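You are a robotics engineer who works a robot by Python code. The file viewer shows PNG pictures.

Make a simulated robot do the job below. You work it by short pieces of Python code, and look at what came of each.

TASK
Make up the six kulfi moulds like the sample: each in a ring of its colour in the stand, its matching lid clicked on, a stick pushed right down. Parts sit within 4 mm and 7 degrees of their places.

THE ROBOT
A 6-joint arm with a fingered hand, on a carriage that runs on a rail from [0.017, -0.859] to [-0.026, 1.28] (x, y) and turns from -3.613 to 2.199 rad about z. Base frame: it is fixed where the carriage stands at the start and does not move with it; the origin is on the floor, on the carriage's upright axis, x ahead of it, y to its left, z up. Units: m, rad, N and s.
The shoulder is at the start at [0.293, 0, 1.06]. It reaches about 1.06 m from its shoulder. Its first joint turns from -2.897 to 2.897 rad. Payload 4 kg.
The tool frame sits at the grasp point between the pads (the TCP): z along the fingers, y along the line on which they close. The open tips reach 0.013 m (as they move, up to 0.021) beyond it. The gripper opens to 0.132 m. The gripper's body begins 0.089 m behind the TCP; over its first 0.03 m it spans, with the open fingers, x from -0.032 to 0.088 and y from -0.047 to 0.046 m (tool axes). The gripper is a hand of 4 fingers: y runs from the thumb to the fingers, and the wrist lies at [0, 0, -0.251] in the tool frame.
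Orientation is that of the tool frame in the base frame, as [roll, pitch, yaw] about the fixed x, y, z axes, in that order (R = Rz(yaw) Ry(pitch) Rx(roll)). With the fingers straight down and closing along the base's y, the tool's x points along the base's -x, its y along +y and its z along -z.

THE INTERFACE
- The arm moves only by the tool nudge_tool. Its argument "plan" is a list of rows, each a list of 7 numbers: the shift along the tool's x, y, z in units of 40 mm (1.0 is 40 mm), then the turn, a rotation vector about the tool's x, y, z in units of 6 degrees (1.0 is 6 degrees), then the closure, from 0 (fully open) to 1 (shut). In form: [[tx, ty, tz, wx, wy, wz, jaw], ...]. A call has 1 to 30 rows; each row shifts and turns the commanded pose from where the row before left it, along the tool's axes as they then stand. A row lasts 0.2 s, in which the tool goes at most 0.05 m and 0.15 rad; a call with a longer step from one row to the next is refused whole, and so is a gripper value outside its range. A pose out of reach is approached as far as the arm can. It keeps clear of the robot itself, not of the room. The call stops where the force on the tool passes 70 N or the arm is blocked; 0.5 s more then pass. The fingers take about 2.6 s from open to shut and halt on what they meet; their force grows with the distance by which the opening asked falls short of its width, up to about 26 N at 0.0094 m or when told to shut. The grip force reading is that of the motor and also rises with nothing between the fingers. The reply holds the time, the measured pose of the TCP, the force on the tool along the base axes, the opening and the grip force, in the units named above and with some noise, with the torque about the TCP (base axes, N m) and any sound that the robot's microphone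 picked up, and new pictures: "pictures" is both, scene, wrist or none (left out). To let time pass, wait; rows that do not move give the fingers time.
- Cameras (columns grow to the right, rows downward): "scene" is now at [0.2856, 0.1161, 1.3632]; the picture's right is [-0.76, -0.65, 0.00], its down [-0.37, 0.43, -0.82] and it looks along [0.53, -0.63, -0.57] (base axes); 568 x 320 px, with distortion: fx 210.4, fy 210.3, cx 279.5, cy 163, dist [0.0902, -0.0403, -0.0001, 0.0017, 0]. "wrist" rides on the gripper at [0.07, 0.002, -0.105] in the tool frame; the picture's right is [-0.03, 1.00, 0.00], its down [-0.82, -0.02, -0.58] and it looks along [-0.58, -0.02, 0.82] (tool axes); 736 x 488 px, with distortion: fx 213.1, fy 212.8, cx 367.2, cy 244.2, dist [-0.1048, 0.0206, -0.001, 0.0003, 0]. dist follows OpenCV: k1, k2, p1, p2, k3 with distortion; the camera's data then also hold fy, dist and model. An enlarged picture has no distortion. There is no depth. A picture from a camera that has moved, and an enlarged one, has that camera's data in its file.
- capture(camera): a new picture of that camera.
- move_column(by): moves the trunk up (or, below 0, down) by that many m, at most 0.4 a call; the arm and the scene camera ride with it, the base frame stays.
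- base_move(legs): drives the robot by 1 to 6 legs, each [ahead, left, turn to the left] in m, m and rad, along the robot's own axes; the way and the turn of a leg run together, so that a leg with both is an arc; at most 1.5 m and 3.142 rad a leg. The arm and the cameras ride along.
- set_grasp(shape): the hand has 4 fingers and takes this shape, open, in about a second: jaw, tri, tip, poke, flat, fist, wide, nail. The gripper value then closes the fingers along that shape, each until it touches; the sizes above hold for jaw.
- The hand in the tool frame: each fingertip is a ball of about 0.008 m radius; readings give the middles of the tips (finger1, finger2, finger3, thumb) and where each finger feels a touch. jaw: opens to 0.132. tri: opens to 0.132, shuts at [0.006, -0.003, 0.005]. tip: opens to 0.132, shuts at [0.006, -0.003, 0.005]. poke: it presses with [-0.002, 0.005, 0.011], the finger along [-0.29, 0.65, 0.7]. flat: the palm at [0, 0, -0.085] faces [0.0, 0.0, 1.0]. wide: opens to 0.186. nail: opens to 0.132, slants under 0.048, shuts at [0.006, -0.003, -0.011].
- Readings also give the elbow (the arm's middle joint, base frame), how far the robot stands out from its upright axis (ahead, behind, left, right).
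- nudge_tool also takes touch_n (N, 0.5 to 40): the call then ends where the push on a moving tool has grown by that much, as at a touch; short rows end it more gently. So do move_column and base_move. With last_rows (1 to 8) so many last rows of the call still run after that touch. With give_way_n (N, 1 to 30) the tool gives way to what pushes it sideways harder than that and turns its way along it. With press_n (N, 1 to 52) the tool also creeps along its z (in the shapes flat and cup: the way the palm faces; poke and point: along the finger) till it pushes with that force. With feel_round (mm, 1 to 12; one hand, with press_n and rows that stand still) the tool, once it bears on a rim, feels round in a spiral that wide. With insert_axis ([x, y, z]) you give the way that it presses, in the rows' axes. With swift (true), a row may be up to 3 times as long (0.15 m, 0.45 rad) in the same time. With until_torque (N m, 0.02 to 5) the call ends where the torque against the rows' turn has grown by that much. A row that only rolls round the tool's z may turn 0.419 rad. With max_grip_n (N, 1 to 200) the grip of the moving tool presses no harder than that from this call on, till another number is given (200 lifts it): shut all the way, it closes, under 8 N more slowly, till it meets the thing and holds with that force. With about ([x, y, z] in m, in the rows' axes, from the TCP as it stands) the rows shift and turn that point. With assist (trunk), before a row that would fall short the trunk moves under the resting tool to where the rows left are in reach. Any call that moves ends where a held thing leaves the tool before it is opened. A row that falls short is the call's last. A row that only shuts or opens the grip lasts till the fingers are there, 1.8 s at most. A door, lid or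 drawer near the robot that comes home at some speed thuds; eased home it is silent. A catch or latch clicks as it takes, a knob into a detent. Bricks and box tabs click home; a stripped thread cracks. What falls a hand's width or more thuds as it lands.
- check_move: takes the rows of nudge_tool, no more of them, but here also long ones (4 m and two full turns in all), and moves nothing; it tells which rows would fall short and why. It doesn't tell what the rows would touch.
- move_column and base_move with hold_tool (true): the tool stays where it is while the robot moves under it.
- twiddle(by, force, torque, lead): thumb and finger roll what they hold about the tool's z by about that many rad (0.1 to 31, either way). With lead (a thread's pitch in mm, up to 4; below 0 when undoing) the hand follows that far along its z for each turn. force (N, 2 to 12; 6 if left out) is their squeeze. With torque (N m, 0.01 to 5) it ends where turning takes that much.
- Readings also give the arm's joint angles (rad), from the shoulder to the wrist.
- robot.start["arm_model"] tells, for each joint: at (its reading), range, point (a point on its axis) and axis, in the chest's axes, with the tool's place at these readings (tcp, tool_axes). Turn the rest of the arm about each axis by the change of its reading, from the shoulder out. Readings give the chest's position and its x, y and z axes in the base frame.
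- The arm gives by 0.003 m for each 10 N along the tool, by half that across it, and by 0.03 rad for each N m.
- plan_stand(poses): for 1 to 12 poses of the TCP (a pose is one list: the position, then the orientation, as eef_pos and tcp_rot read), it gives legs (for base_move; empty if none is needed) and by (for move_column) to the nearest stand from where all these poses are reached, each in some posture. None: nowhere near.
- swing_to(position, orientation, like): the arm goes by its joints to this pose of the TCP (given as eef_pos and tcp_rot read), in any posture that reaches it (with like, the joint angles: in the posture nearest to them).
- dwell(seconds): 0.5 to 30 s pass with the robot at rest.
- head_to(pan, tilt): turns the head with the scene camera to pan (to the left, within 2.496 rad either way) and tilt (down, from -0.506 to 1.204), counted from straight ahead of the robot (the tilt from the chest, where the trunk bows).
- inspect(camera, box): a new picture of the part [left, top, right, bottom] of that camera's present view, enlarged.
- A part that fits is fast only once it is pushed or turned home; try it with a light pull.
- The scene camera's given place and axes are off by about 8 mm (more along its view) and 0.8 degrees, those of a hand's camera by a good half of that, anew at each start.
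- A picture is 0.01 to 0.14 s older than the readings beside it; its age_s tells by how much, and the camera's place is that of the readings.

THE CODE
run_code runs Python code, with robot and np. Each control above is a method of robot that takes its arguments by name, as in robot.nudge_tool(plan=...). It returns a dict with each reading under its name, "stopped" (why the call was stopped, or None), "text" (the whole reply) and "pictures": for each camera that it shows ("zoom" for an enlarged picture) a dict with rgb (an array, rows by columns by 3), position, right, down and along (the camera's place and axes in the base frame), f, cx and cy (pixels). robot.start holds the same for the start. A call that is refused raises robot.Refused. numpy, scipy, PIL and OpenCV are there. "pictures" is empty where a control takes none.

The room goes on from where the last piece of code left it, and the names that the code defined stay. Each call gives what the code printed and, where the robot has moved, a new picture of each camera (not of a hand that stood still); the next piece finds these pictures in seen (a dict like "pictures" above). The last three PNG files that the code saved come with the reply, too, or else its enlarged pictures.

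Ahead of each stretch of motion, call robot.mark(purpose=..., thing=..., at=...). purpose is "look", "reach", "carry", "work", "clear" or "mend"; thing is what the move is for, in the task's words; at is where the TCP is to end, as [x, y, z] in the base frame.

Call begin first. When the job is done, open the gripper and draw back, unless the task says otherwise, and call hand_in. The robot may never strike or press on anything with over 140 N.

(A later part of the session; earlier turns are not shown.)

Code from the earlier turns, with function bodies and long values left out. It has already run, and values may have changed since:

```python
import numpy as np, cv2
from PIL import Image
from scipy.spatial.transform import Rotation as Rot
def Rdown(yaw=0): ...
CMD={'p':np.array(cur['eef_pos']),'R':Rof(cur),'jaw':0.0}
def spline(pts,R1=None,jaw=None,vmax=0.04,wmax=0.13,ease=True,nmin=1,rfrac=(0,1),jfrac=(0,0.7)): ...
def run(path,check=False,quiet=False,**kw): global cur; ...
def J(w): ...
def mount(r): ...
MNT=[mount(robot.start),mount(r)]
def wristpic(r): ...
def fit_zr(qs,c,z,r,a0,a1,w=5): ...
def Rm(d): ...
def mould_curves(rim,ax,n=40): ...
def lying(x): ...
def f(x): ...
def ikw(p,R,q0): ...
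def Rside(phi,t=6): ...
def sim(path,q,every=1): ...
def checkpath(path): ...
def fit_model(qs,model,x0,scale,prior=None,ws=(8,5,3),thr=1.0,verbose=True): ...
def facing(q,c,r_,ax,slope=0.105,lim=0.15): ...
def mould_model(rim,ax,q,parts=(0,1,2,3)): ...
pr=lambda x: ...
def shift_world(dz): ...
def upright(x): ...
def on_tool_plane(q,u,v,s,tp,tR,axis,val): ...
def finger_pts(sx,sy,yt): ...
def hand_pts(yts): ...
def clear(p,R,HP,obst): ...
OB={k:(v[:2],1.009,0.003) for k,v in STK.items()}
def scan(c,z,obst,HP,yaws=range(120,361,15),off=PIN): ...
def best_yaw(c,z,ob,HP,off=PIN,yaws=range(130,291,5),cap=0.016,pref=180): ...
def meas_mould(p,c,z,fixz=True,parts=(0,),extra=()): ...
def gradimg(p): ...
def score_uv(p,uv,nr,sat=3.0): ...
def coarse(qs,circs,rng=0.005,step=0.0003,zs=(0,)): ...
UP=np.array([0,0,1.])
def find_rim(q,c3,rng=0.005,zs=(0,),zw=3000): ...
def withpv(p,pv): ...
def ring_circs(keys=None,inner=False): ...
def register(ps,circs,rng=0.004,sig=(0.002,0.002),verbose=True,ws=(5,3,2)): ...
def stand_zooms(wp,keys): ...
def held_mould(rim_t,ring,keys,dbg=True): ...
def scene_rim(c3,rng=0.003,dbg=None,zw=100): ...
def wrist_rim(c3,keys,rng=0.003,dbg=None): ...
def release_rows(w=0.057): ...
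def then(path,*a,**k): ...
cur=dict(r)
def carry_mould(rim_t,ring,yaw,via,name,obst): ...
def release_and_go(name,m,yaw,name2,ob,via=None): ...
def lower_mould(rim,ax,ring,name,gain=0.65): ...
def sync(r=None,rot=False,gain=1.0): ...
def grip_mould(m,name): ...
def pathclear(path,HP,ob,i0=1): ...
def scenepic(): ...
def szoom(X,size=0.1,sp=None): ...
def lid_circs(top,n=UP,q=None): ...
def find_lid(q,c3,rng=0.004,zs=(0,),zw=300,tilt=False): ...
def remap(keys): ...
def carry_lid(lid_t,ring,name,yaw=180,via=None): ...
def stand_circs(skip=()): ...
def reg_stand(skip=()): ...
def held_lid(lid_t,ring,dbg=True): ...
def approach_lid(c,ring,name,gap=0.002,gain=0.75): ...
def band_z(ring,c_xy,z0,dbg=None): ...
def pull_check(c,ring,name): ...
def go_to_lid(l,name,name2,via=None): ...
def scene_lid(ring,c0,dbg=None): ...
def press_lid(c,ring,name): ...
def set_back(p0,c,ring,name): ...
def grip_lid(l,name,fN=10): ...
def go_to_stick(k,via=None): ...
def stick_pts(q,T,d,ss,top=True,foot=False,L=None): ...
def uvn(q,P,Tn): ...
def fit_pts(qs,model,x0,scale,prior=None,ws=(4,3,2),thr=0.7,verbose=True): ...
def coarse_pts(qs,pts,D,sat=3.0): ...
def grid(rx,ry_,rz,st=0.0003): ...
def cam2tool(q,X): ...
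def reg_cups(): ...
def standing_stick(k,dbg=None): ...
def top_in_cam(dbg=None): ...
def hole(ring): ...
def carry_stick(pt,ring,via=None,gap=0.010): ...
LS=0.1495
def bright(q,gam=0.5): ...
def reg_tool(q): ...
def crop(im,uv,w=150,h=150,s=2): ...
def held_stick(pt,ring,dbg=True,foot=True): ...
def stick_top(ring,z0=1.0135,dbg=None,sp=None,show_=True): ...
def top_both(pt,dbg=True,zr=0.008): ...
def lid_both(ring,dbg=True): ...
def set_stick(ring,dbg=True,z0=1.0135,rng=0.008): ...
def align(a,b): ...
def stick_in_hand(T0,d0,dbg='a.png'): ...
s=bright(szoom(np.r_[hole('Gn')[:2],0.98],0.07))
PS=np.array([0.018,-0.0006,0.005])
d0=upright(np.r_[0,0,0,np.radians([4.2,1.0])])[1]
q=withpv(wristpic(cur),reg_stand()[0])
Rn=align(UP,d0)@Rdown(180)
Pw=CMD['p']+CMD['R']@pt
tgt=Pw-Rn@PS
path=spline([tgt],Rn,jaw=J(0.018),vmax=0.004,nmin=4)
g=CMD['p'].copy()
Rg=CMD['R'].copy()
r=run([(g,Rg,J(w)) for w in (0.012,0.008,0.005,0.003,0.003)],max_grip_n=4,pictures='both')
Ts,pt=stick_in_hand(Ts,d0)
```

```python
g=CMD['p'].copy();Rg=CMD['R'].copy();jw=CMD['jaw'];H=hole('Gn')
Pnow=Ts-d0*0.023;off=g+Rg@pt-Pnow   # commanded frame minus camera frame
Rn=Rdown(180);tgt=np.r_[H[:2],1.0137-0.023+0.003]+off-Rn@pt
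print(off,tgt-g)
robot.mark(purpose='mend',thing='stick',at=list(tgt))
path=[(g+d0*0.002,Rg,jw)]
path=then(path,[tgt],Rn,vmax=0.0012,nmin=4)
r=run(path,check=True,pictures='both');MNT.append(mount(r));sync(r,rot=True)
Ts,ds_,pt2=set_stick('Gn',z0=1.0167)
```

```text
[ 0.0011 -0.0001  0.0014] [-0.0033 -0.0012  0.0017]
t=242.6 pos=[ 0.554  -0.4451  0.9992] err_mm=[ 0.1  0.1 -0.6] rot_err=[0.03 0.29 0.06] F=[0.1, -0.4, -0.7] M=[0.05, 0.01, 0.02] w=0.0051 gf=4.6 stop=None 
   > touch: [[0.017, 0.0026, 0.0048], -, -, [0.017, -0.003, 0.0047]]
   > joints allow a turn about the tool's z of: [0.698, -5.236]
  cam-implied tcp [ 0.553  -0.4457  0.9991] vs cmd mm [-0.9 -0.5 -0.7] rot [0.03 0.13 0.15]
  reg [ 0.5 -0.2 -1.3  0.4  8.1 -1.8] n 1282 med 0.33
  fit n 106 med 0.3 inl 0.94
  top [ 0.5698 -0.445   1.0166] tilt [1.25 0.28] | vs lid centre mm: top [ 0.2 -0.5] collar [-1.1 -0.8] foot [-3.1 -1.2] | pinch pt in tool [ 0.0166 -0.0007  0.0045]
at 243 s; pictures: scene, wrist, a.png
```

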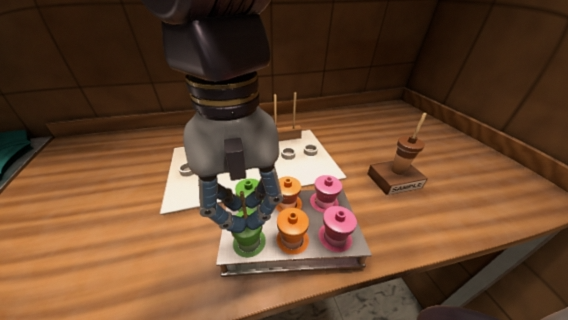

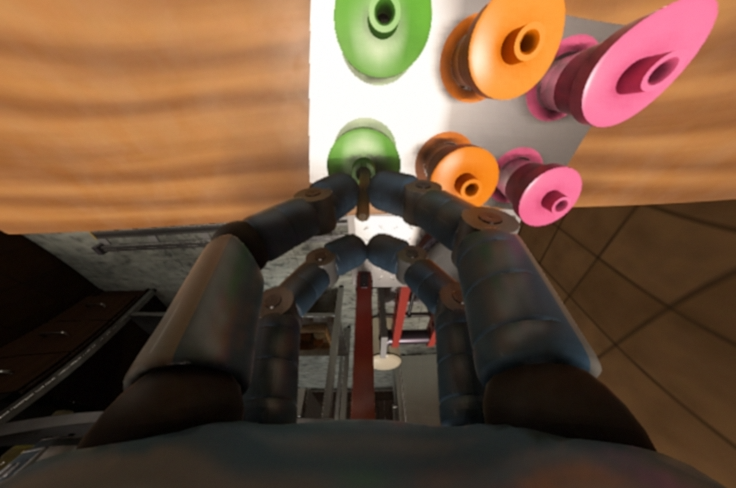

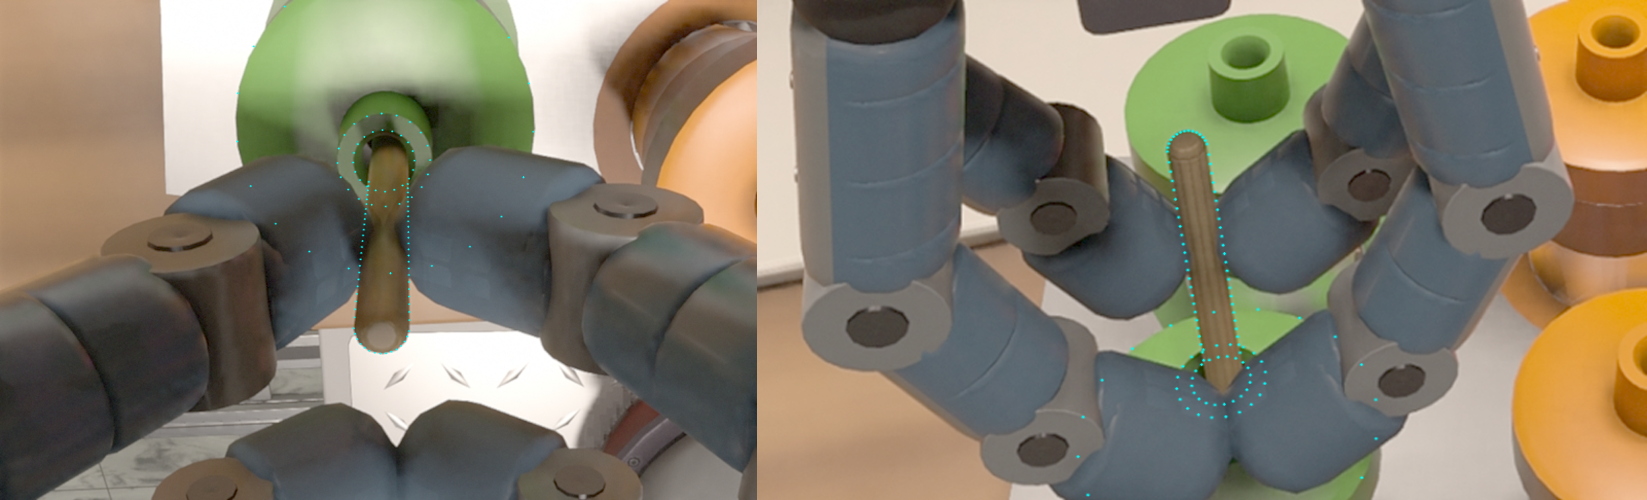

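```python
g=CMD['p'].copy();Rg=CMD['R'].copy();jw=CMD['jaw']
tgt=g+[0,0.0003,-0.0033]
robot.mark(purpose='work',thing='stick',at=list(tgt))
path=[(g+(tgt-g)*0.5,Rg,jw),(tgt,Rg,jw),(tgt,Rg,jw)]+[(tgt,Rg,J(w)) for w in (0.007,0.012,0.02)]
r=run(path,pictures='both');MNT.append(mount(r));sync(r,rot=True)
Ts,ds_,pt2=set_stick('Gn')
```

```text
t=244.8 pos=[ 0.5547 -0.4441  0.997 ] err_mm=[1.7 1.3 1.2] rot_err=[0.03 0.25 0.02] F=[-1.0, -0.2, -0.2] M=[-0.01, 0.02, 0.01] w=0.0214 gf=0.0 stop=None 
   > mean force: [-0.04, -0.12, -0.13]
   > joints allow a turn about the tool's z of: [0.698, -5.236]
  cam-implied tcp [ 0.5534 -0.4443  0.9971] vs cmd mm [0.5 1.1 1.4] rot [0.02 0.07 0.17]
  reg [ 0.5 -0.1 -1.9  0.5  8.2 -2.5] n 1243 med 0.27
  fit n 118 med 0.29 inl 0.98
  top [ 0.5691 -0.4439  1.0143] tilt [1.31 0.18] | vs lid centre mm: top [-0.5  0.6] collar [-1.8  0.5] foot [-3.9  0.2] | pinch pt in tool [ 0.0156 -0.0002  0.0043]
at 245 s; pictures: scene, wrist, a.png
```

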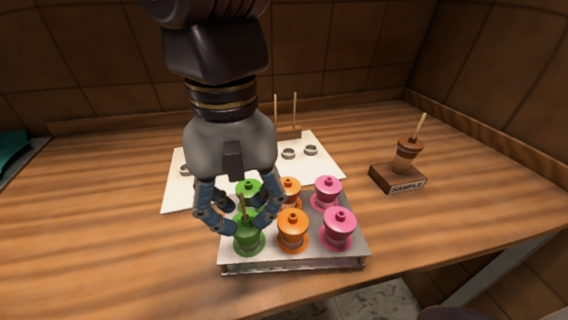

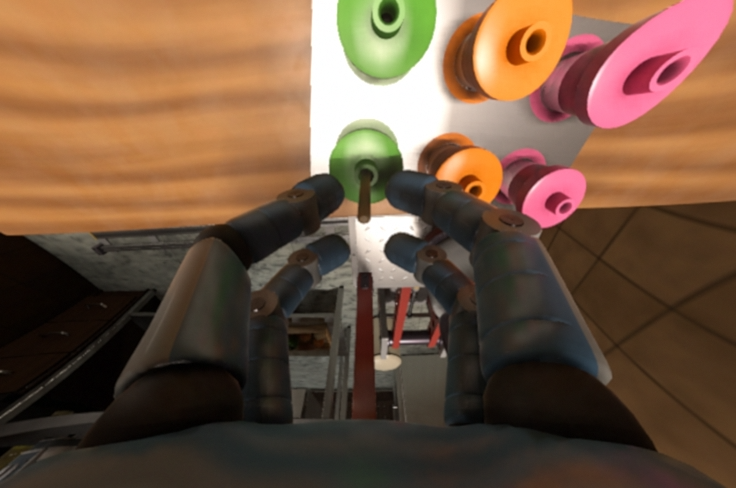

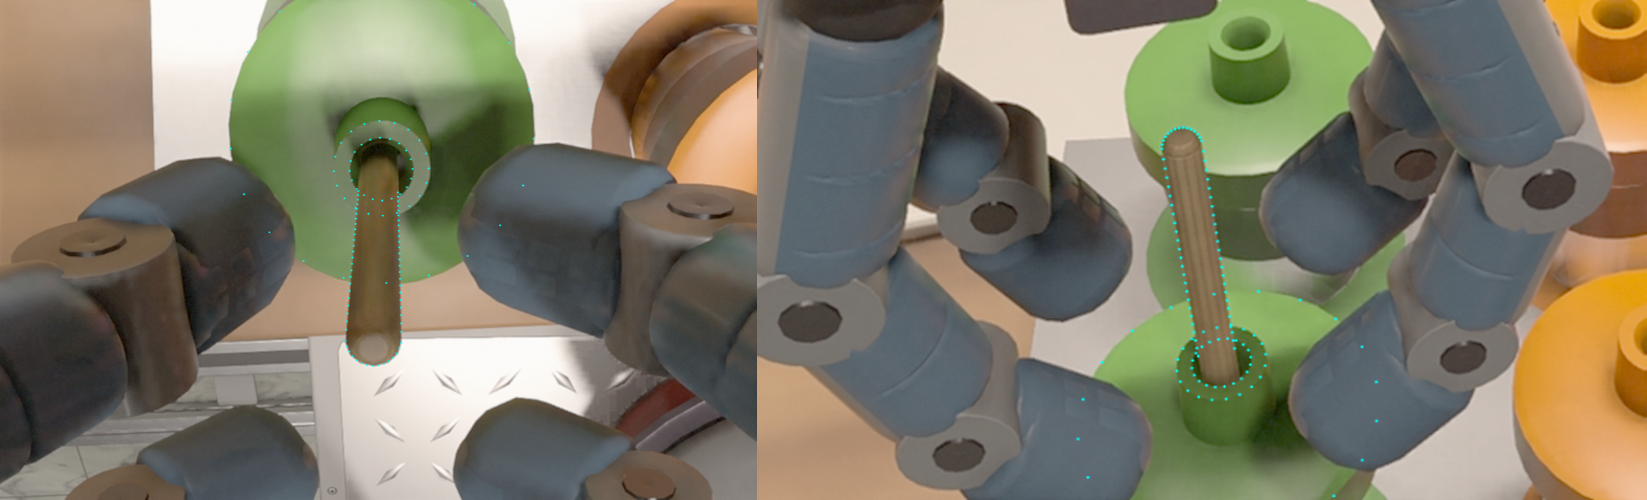

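```python
OB['Gn stick']=(hole('Gn')[:2],1.0145,0.003)
def via_up(p0,h):
    dv=h-p0;dv[2]=0;L=np.linalg.norm(dv);dv/=L
    return [p0+[0.002,0,0.025],np.r_[(p0+dv*0.035)[:2],1.043],np.r_[(h-dv*0.05)[:2],1.044]]
go_to_stick('st2',via_up)
T,pt=standing_stick('st2','a.png')
```

```text
rows 13 (np.float64(0.01443839628700705), 'st2')
t=247.9 pos=[ 0.9179 -0.3945  1.0307] err_mm=[ 0.6 -1.  -0.3] rot_err=[-0.21  0.   -0.29] F=[0.4, -0.2, -1.5] M=[-0.02, -0.02, 0.02] w=0.0233 gf=0.2 stop=None 
   > joints allow a turn about the tool's z of: [1.047, -4.887]
  cam-implied tcp [ 0.9165 -0.3942  1.0298] vs cmd mm [-0.8 -0.7 -1.2] rot [-0.17  0.13 -0.32]
  reg [ 0.6  1.2 -1.   0.2  1.5 -0.3] n 586 med 0.34
  fit n 65 med 0.4 inl 0.94
  stick [ 0.9356 -0.3927  1.0066] pinch point in tool [ 0.0189 -0.0006  0.0452]
at 248 s; pictures: scene, wrist, a.png
```

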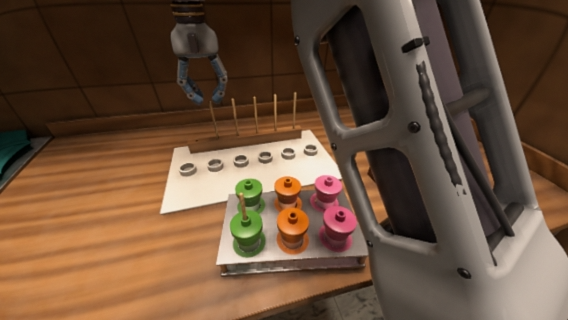

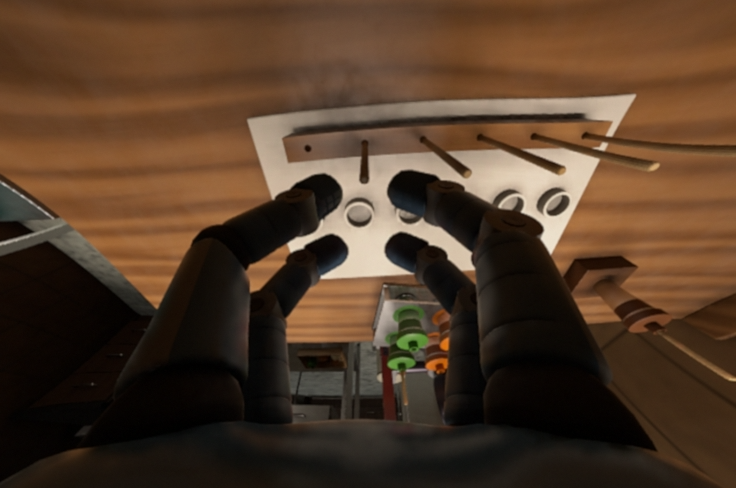

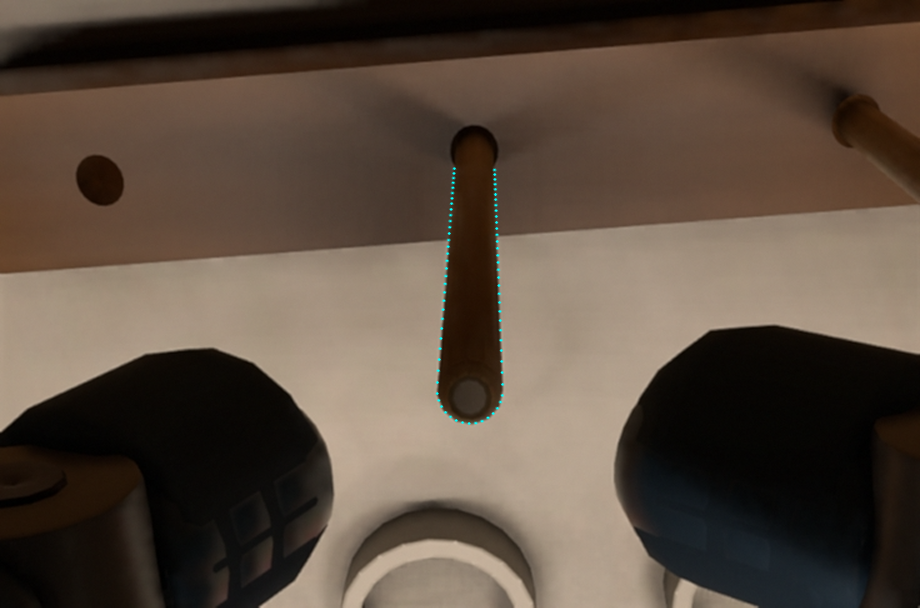

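```python
PS=np.array([0.0177,-0.0006,0.005])
def lower_on_stick(k,pt):
    p0=CMD['p'].copy();R=CMD['R'];e=R@(pt-PS);tgt=p0+e*[0.9,0.8,1]
    robot.mark(purpose='reach',thing='stick',at=list(tgt))
    path=[(p0+(tgt-p0)*np.array([min(1,t*1.6),min(1,t*1.6),t]),R,J(0.018)) for t in (0.15,0.45,0.75,0.93,1.0)]
    r=run(path,check=True,pictures='both');MNT.append(mount(r));sync(r,rot=True)
    return standing_stick(k,'a.png')
T,pt=lower_on_stick('st2',pt)
```

```text
t=249.2 pos=[ 0.9186 -0.3944  0.9889] err_mm=[ 1.1 -0.1 -0.6] rot_err=[-0.16 -0.03 -0.21] F=[-0.2, 0.2, -0.2] M=[-0.01, 0.05, -0.01] w=0.0174 gf=0.1 stop=None 
   > joints allow a turn about the tool's z of: [1.047, -4.887]
  cam-implied tcp [ 0.9182 -0.3934  0.9883] vs cmd mm [ 0.7  0.9 -1.2] rot [-0.09 -0.04 -0.22]
  reg [-0.6 -0.9 -0.3 -0.2 -1.5 -0.9] n 469 med 0.28
  fit n 65 med 0.39 inl 0.89
  stick [ 0.9349 -0.3927  1.0066] pinch point in tool [ 0.0171 -0.0017  0.0044]
at 249 s; pictures: scene, wrist, a.png
```

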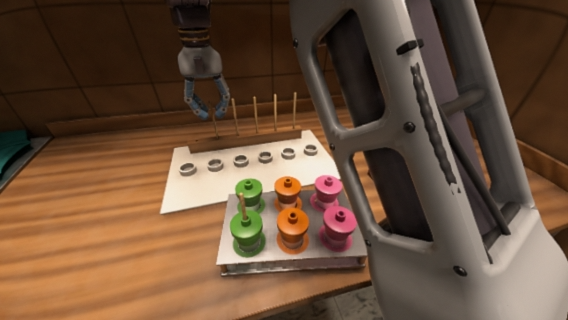

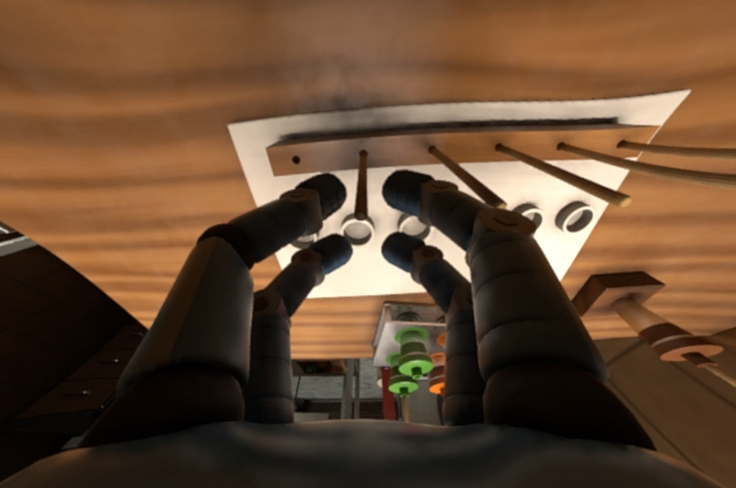

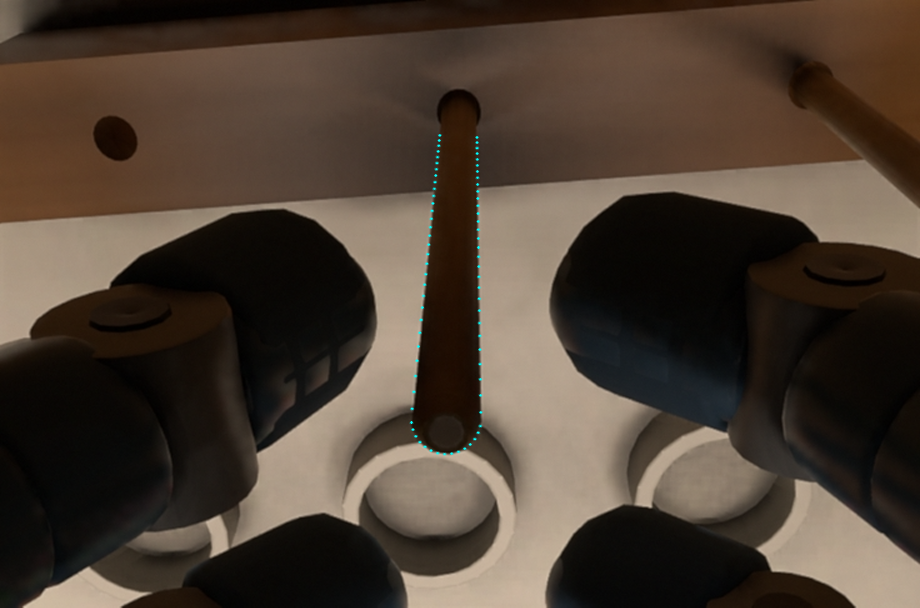

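```python
def pinch_stick(k):
    g=CMD['p'].copy();Rg=CMD['R'].copy()
    robot.mark(purpose='reach',thing='stick',at=list(g))
    r=run([(g,Rg,J(w)) for w in (0.012,0.008,0.005,0.003,0.003)],max_grip_n=4,pictures='both');MNT.append(mount(r));sync(r,rot=True)
    print(r['fingertips'])
    return standing_stick(k,'a.png')
T,pt=pinch_stick('st2')
```

```text
t=251.0 pos=[ 0.9186 -0.3944  0.9891] err_mm=[ 0.4 -1.   0.8] rot_err=[-0.14 -0.02 -0.15] F=[0.1, 0.4, 0.2] M=[-0.02, 0.0, 0.02] w=0.0066 gf=4.0 stop=None 
   > mean force: [-0.03, 0.02, 0.21]
   > touch: [[0.0174, 0.0017, 0.0041], -, -, [0.0164, -0.0033, 0.0043]]
   > joints allow a turn about the tool's z of: [1.047, -4.887]
  cam-implied tcp [ 0.9182 -0.3934  0.9885] vs cmd mm [-0.1  0.   0.2] rot [-0.06 -0.04 -0.16]
[[0.0187, 0.0091, 0.004], [-0.018, 0.0075, 0.0029], [-0.0183, -0.0057, 0.0037], [0.0184, -0.0101, 0.0037]]
  reg [-1.1 -0.8  0.  -0.5 -4.4 -0.8] n 511 med 0.24
  fit n 58 med 0.51 inl 0.78
  stick [ 0.9336 -0.3935  1.0066] pinch point in tool [ 0.0161 -0.0007  0.0047]
at 251 s; pictures: scene, wrist, a.png
```

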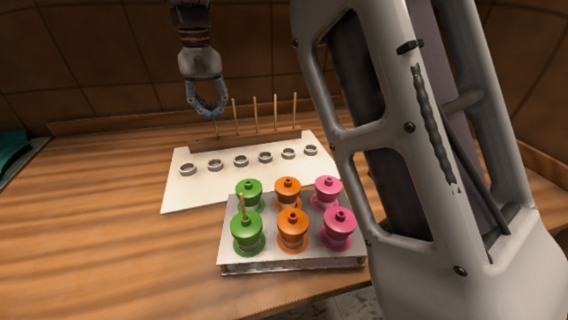

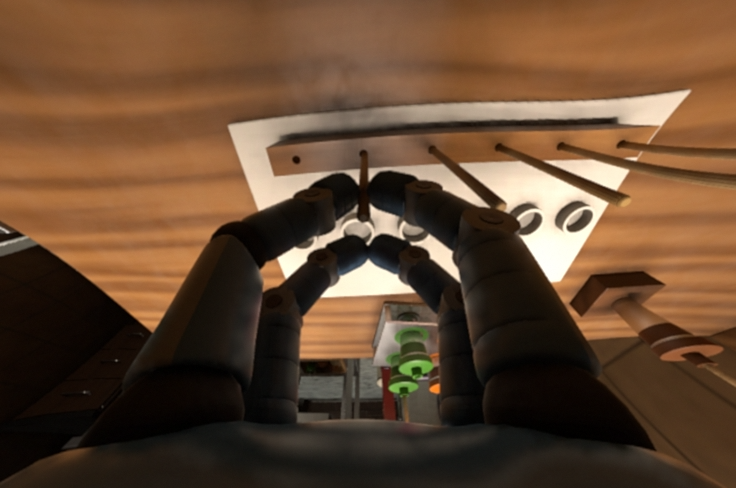

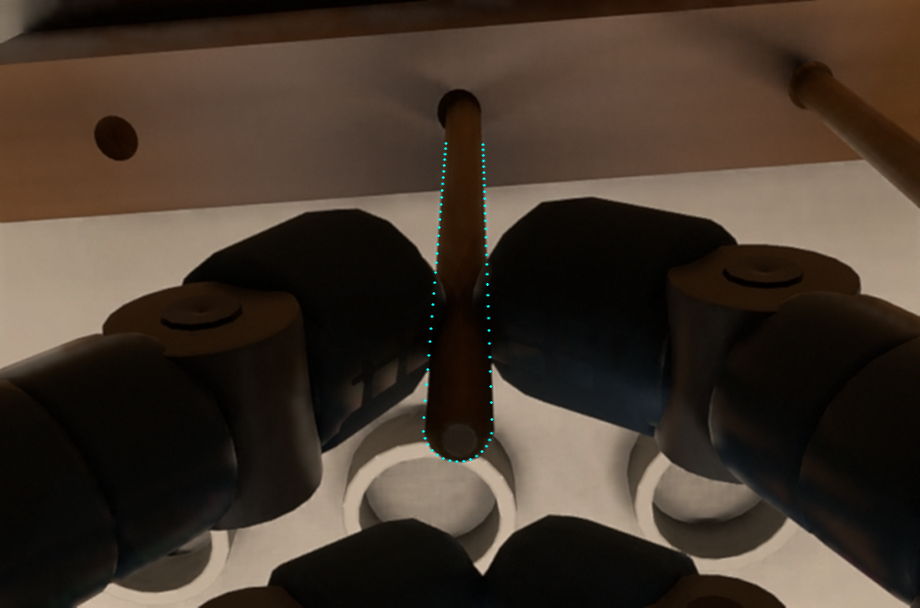

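```python
def carry_stick(pt,ring,via=None,gap=0.008):
    g=CMD['p'].copy();Rp=Rdown(180);foot_t=pt+[0,0,LS-0.023];jw=CMD['jaw']
    tgt=hole(ring)+[0,0,gap]-Rp@foot_t
    robot.mark(purpose='carry',thing='stick',at=list(tgt))
    dv=tgt-g;dv[2]=0;L=np.linalg.norm(dv);dv/=L
    pts=via(g,tgt) if via else [np.r_[(g+dv*0.03)[:2],g[2]+0.075],np.r_[(g+dv*0.55*L)[:2],tgt[2]+0.014],tgt-dv*0.03+[0,0,0.010]]
    path=[(g+[0,0,h],CMD['R'],jw) for h in (0.004,0.012,0.025,0.041)]
    path=then(path,pts+[tgt],Rp,vmax=0.03)
    HPc=hand_pts([[0.008]]*4);ds=np.linspace(-0.02,LS-0.026,25)
    HP=(np.vstack([HPc[0],pt+np.outer(ds,[0,0,1])]),np.r_[HPc[1],np.full(len(ds),0.003)])
    cl=pathclear(path,HP,OB,0);print('  rows',len(path),'clearance',cl);assert cl[0]>0.005
    r=run(path,check=True,pictures='both');MNT.append(mount(r));sync(r,rot=True)
del OB['st2']
pt=np.array([0.0164,-0.0007,0.0047])
carry_stick(pt,'On')
T,d,pt=held_stick(pt,'On')
```

```text
rows 20 clearance (np.float64(0.008299564282901354), 'On nub')
t=255.4 pos=[ 0.5406 -0.5197  1.1026] err_mm=[-0.6 -0.8  4.1] rot_err=[0.15 0.11 0.11] F=[0.3, -0.2, -0.2] M=[-0.02, 0.01, -0.02] w=0.0071 gf=3.6 stop=None 
   > touch: [[0.0178, 0.0018, 0.0043], -, -, [0.0164, -0.0031, 0.0037]]
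   > joints allow a turn about the tool's z of: [0.873, -4.887]
  cam-implied tcp [ 0.5397 -0.5188  1.1029] vs cmd mm [-1.5  0.1  4.4] rot [0.06 0.12 0.19]
  reg [ 1.8 -1.5 -1.9  1.8  5.7 -1.3] n 1451 med 0.32
  fit n 153 med 0.29 inl 0.9
  top [ 0.5573 -0.5197  1.1201] tilt [ 0.07 -0.84] foot-hole mm [-0.5  0.7 11.3] axis at hole mm [-0.5  0.9] pinch in tool [ 0.0165 -0.0007  0.0041]
at 255 s; pictures: scene, wrist, a.png
```

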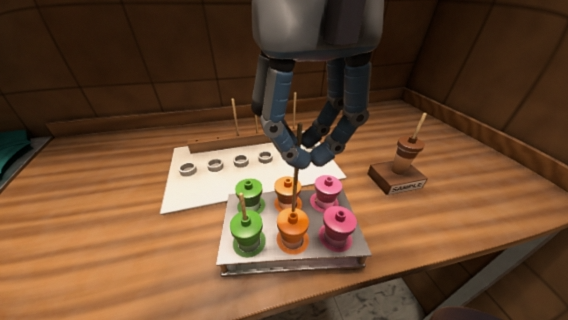

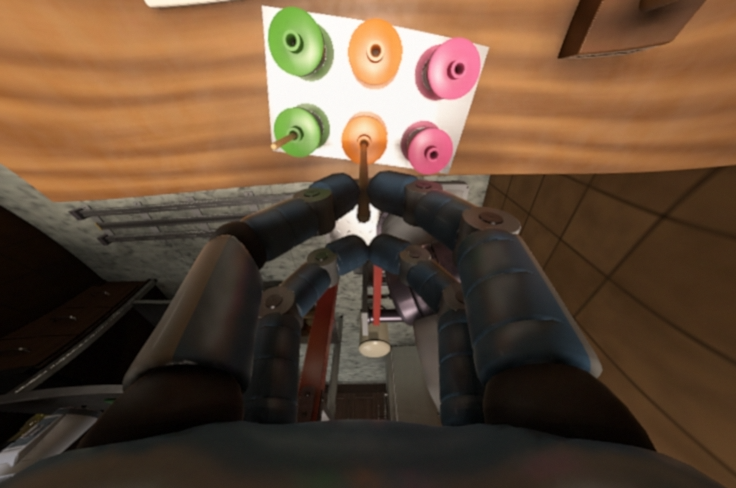

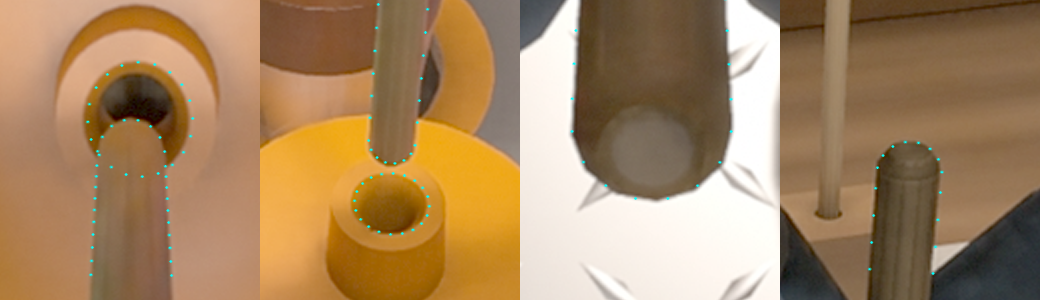

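```python
def stick_to(ring,T,d,dz,gain=0.85,rg=0.9):
    "pose that puts the held stick upright on the hole's axis, dz lower"
    H=hole(ring);F=T-d*LS;g=CMD['p'];R=CMD['R']
    ft=g+R@(pt+R.T@(-d)*(LS-0.023))          # foot, commanded frame
    Ra=Rot.from_rotvec(rg*Rot.from_matrix(align(d,UP)).as_rotvec()).as_matrix()
    fn=ft+gain*(H-F)*[1,1,0]+[0,0,-dz]
    return fn+Ra@(g-ft),Ra@R
def approach_hole(ring,T,d,left=0.003):
    H=hole(ring);dz=(T-d*LS-H)[2]-left
    tgt,Rn=stick_to(ring,T,d,dz)
    robot.mark(purpose='carry',thing='stick',at=list(tgt))
    path=spline([tgt],Rn,vmax=0.005,nmin=2)
    r=run(path,pictures='both');MNT.append(mount(r));sync(r,rot=True)
    return held_stick(pt,ring)
T,d,pt=approach_hole('On',T,d)
```

```text
t=256.2 pos=[ 0.5429 -0.5187  1.0934] err_mm=[ 3.  -1.  -1.1] rot_err=[ 0.02 -0.08  0.18] F=[-0.2, 0.5, -0.7] M=[0.02, -0.01, 0.01] w=0.0071 gf=4.2 stop=None 
   > touch: [[0.0171, 0.0015, 0.0037], -, -, [0.0175, -0.0024, 0.0041]]
   > joints allow a turn about the tool's z of: [0.873, -5.061]
  cam-implied tcp [ 0.541  -0.5187  1.0925] vs cmd mm [ 1.1 -1.  -2. ] rot [-0.11 -0.12  0.08]
  reg [ 1.8 -0.3 -1.1  2.6  6.8 -0.7] n 1396 med 0.31
  fit n 146 med 0.34 inl 0.89
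  top [ 0.5585 -0.5181  1.1107] tilt [-0.13  0.01] foot-hole mm [1.2 0.1 1.9] axis at hole mm [1.2 0.1] pinch in tool [ 0.0165 -0.0007  0.004 ]
at 256 s; pictures: scene, wrist, a.png
```

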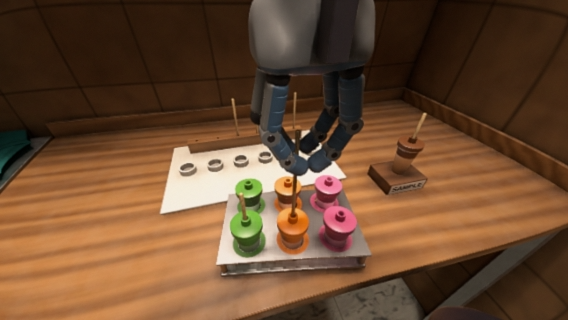

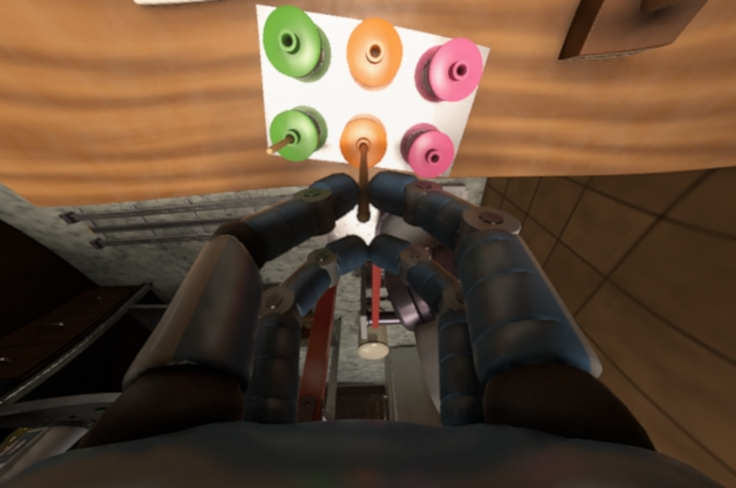

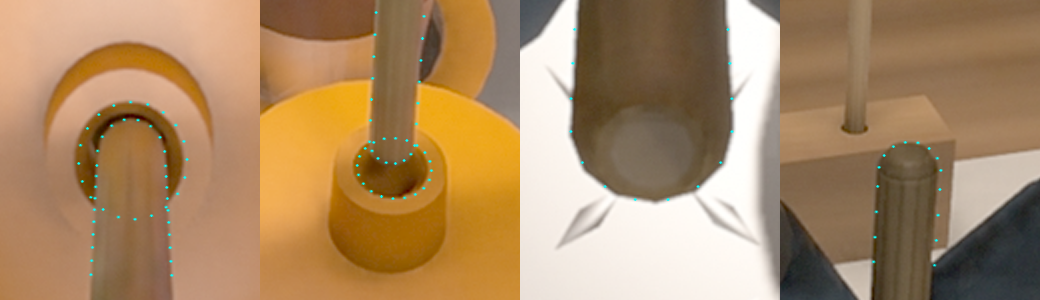

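```python
ZTOP=1.0143
def push_in(ring,T,d,short=0.008):
    dz=T[2]-ZTOP-short;g=CMD['p'].copy();R=CMD['R'];jw=CMD['jaw'];H=hole(ring)
    e=0.9*(H-(T-d*LS))*[1,1,0];e2=0.9*(H-T)*[1,1,0]
    Rn=Rot.from_rotvec(0.9*Rot.from_matrix(align(d,UP)).as_rotvec()).as_matrix()@R
    tgt=g+e2*0.85+e*0.15+[0,0,-dz]
    robot.mark(purpose='work',thing='stick',at=list(tgt))
    zs=[0.002,0.005,0.009]+list(np.linspace(0.014,dz,8))
    rv=Rot.from_matrix(R.T@Rn).as_rotvec();path=[]
    for z in zs:
        t=np.clip((z-0.009)/0.04,0,1)
        path.append((g+(1-t)*e+t*(tgt-g)*[1,1,0]+[0,0,-z],R@Rot.from_rotvec(rv*t).as_matrix(),jw))
    r=run(path,touch_n=2.5,check=True,pictures='both');MNT.append(mount(r));sync(r,rot=True)
    return set_stick(ring,z0=ZTOP+short,rng=0.005)
T,d,pt2=push_in('On',T,d)
```

```text
t=260.4 pos=[ 0.5409 -0.5195  1.0037] err_mm=[ 0.8 -0.7 -0.4] rot_err=[ 0.04 -0.17  0.16] F=[-0.8, 0.5, 0.5] M=[-0.01, -0.01, 0.02] w=0.0071 gf=4.2 stop=None 
   > touch: [[0.0176, 0.0018, 0.0045], -, -, [0.0177, -0.0028, 0.0047]]
   > joints allow a turn about the tool's z of: [0.873, -5.061]
  cam-implied tcp [ 0.5399 -0.5196  1.0017] vs cmd mm [-0.2 -0.8 -2.4] rot [-0.12 -0.07  0.1 ]
  reg [ 1.2 -1.1 -0.5  3.8  5.6 -0.6] n 1463 med 0.39
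  fit n 100 med 0.4 inl 0.82
  top [ 0.5569 -0.5201  1.0205] tilt [-1.45 -1.  ] | vs lid centre mm: top [-0.7 -1.9] collar [ 0.8 -0.8] foot [3.1 0.7] | pinch pt in tool [ 0.0169 -0.0007  0.004 ]
at 260 s; pictures: scene, wrist, a.png
```

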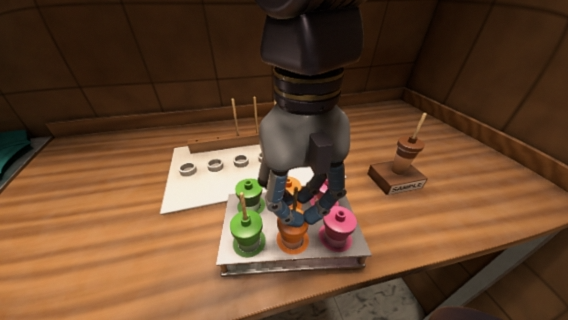

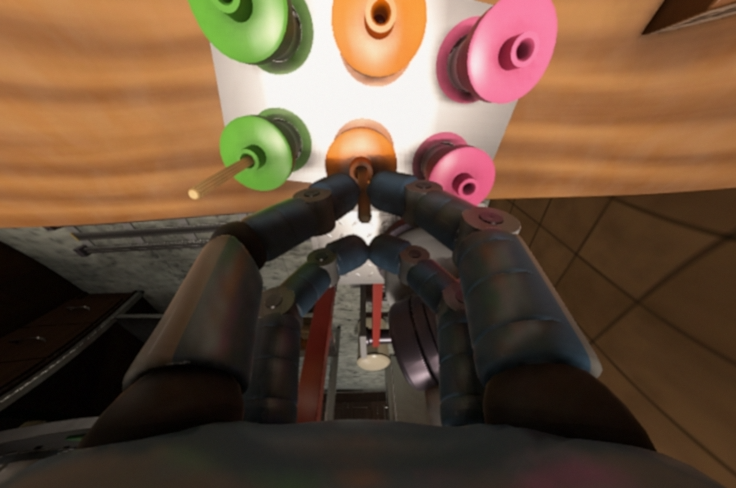

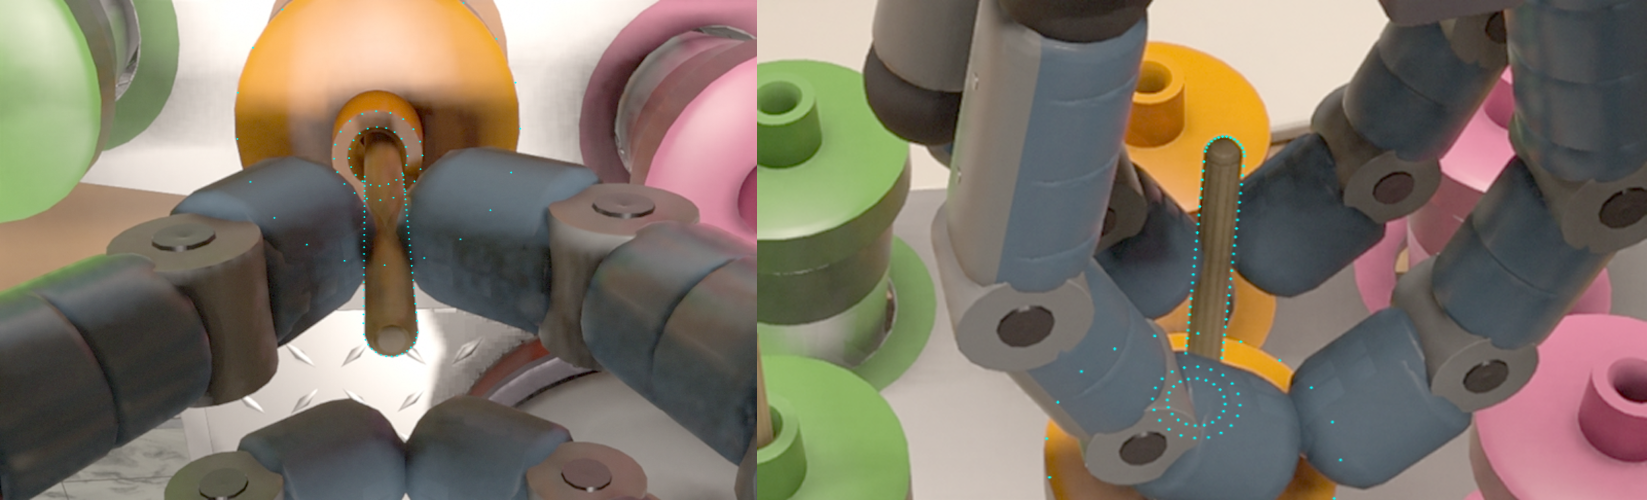

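```python
def finish_stick(ring,T,over=0.0005,gain=0.85):
    g=CMD['p'].copy();Rg=CMD['R'].copy();jw=CMD['jaw'];H=hole(ring)
    e=gain*(H-T)*[1,1,0];dz=T[2]-ZTOP+over;tgt=g+e+[0,0,-dz]
    robot.mark(purpose='work',thing='stick',at=list(tgt))
    path=[(g+e*0.7+[0,0,-dz*0.3],Rg,jw),(g+e+[0,0,-dz*0.7],Rg,jw),(tgt,Rg,jw),(tgt,Rg,jw)]+[(tgt,Rg,J(w)) for w in (0.008,0.013,0.02)]
    r=run(path,pictures='both');MNT.append(mount(r));sync(r,rot=True)
    OB[ring+' stick']=(H[:2],1.0145,0.003)
    return set_stick(ring,z0=ZTOP)
T,d,pt2=finish_stick('On',T)
```

```text
t=262.9 pos=[ 0.5425 -0.5199  0.9976] err_mm=[ 1.9 -1.9  2.6] rot_err=[ 0.07 -0.15  0.14] F=[0.9, 0.1, 0.2] M=[0.0, -0.01, 0.01] w=0.0187 gf=0.1 stop=None 
   > mean force: [0.08, 0.05, 0.27]
   > joints allow a turn about the tool's z of: [0.873, -5.061]
  cam-implied tcp [ 0.5399 -0.5187  0.9947] vs cmd mm [-0.7 -0.7 -0.2] rot [-0.08 -0.15  0.1 ]
  reg [ 1.4 -1.2 -0.   4.1  7.4 -1. ] n 1383 med 0.37
  fit n 99 med 0.45 inl 0.82
  top [ 0.5568 -0.5157  1.0141] tilt [-2.48  1.9 ] | vs lid centre mm: top [-0.8  2.6] collar [1.6 0.8] foot [ 5.6 -2.4] | pinch pt in tool [ 0.0173 -0.0031  0.0039]
at 263 s; pictures: scene, wrist, a.png
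```

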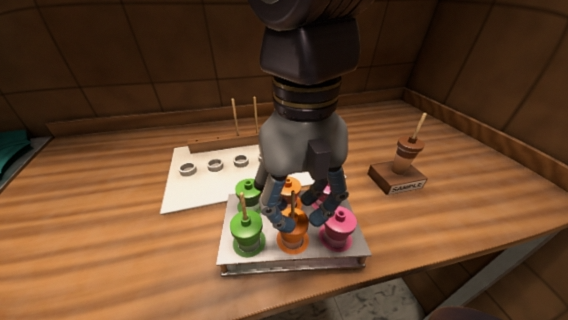

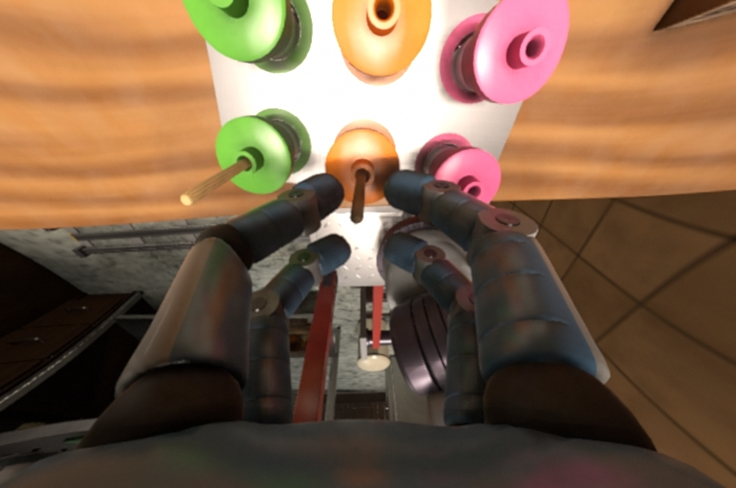

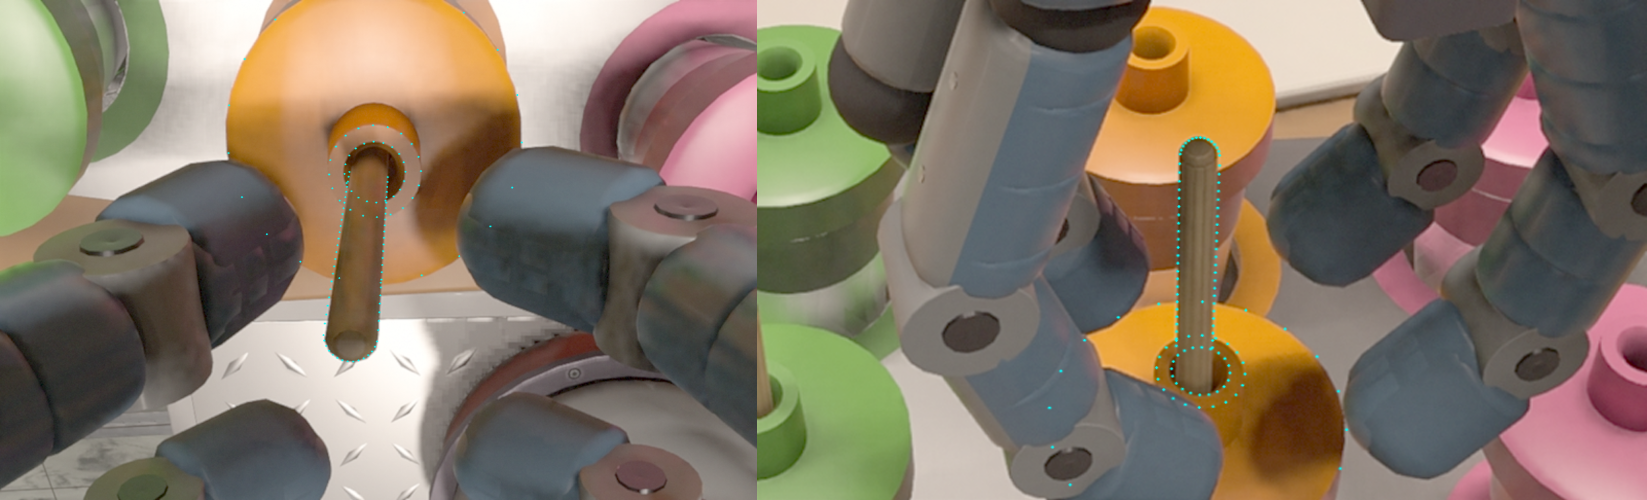

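```python
_=set_stick('Gn',z0=ZTOP)
```

```text
reg [ 1.4 -1.2 -0.   4.2  7.3 -1. ] n 1362 med 0.36
  fit n 119 med 0.28 inl 0.97
  top [ 0.5695 -0.4445  1.0146] tilt [0.17 0.04] | vs lid centre mm: top [-0.2  0. ] collar [-0.3 -0. ] foot [-0.6 -0.1] | pinch pt in tool [ 0.0291 -0.0749  0.0026]
at 263 s; pictures: a.png
```

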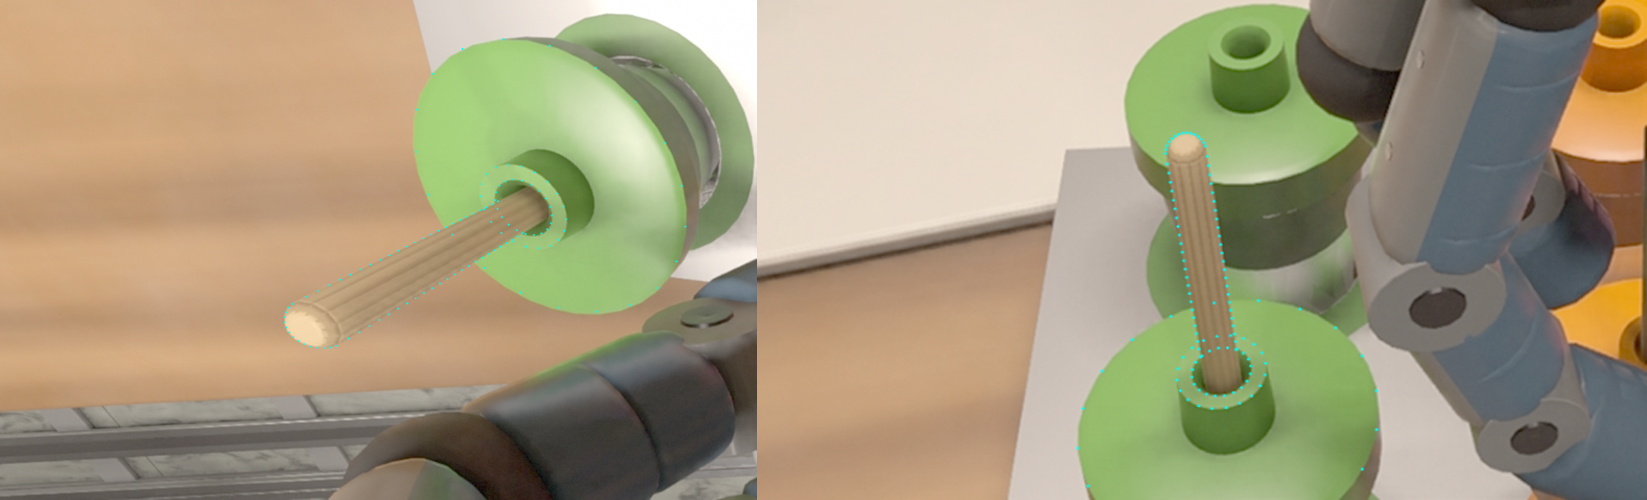

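```python
PS=np.array([0.0183,-0.0006,0.005])
go_to_stick('st3',via_up)
T,pt=standing_stick('st3','a.png')
```

```text
rows 14 (np.float64(0.013781567101773185), 'On stick')
t=266.2 pos=[ 0.9196 -0.4524  1.0305] err_mm=[ 1.4  1.  -0.5] rot_err=[ 0.09  0.06 -0.17] F=[1.2, 0.9, -0.6] M=[0.03, 0.01, 0.0] w=0.0199 gf=0.0 stop=None 
   > joints allow a turn about the tool's z of: [1.047, -4.712]
  cam-implied tcp [ 0.9197 -0.4515  1.0308] vs cmd mm [ 1.5  2.  -0.2] rot [ 0.11  0.07 -0.12]
  reg [ 0.7 -0.7 -2.   1.5  7.6 -0.7] n 373 med 0.35
  fit n 59 med 0.45 inl 0.86
  stick [ 0.9381 -0.4529  1.0066] pinch point in tool [0.0189 0.001  0.0455]
at 266 s; pictures: scene, wrist, a.png
```

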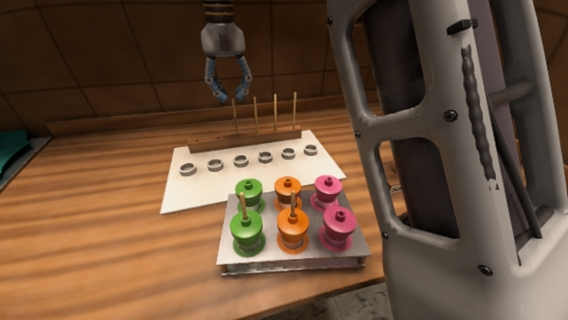

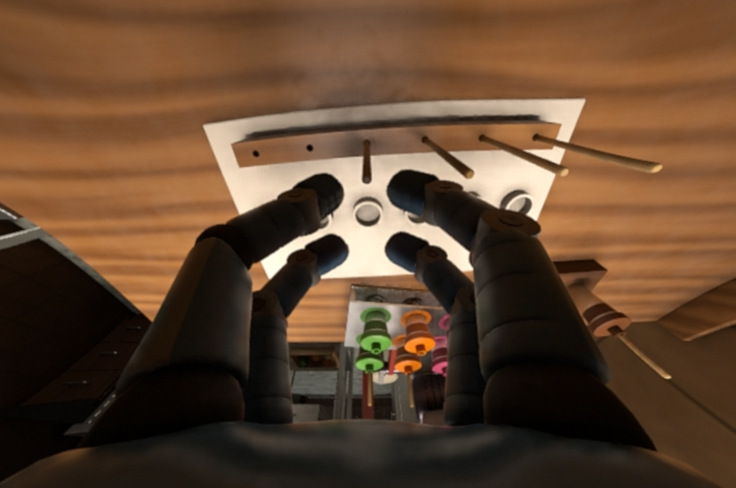

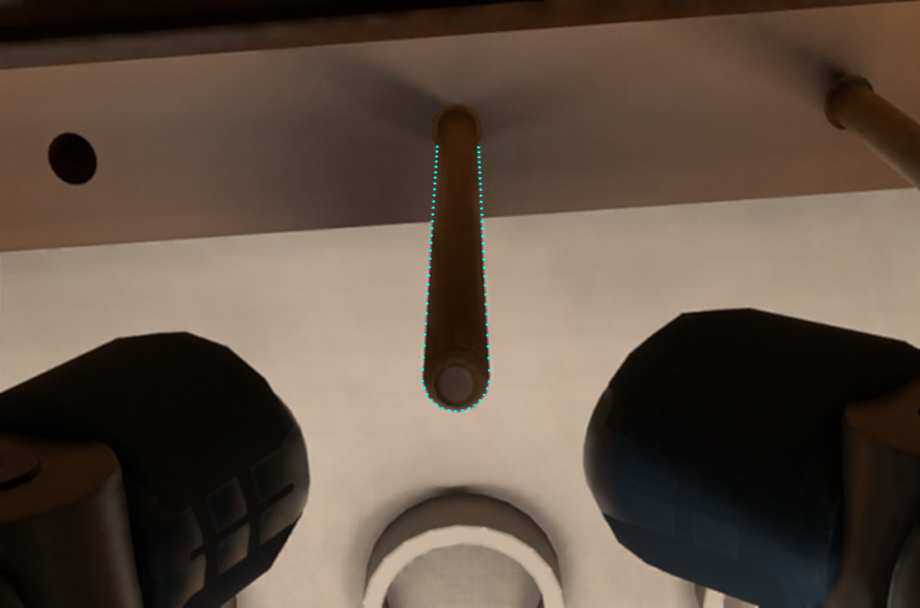

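```python
PS=np.array([0.0186,-0.0004,0.005])
T,pt=lower_on_stick('st3',pt)
```

```text
t=267.5 pos=[ 0.9208 -0.4554  0.9919] err_mm=[ 0.9 -2.8  1.6] rot_err=[ 0.06  0.04 -0.14] F=[0.0, 1.1, -0.5] M=[0.0, 0.02, 0.01] w=0.0175 gf=0.0 stop=None 
   > joints allow a turn about the tool's z of: [1.047, -4.712]
  cam-implied tcp [ 0.9204 -0.4546  0.9914] vs cmd mm [ 0.5 -2.   1.1] rot [ 0.04  0.08 -0.09]
  reg [ 0.7 -0.9 -1.3  0.7  6.4 -0. ] n 307 med 0.31
  fit n 61 med 0.75 inl 0.67
  stick [ 0.9382 -0.4528  1.0066] pinch point in tool [ 0.0178 -0.0027  0.0067]
at 268 s; pictures: scene, wrist, a.png
```

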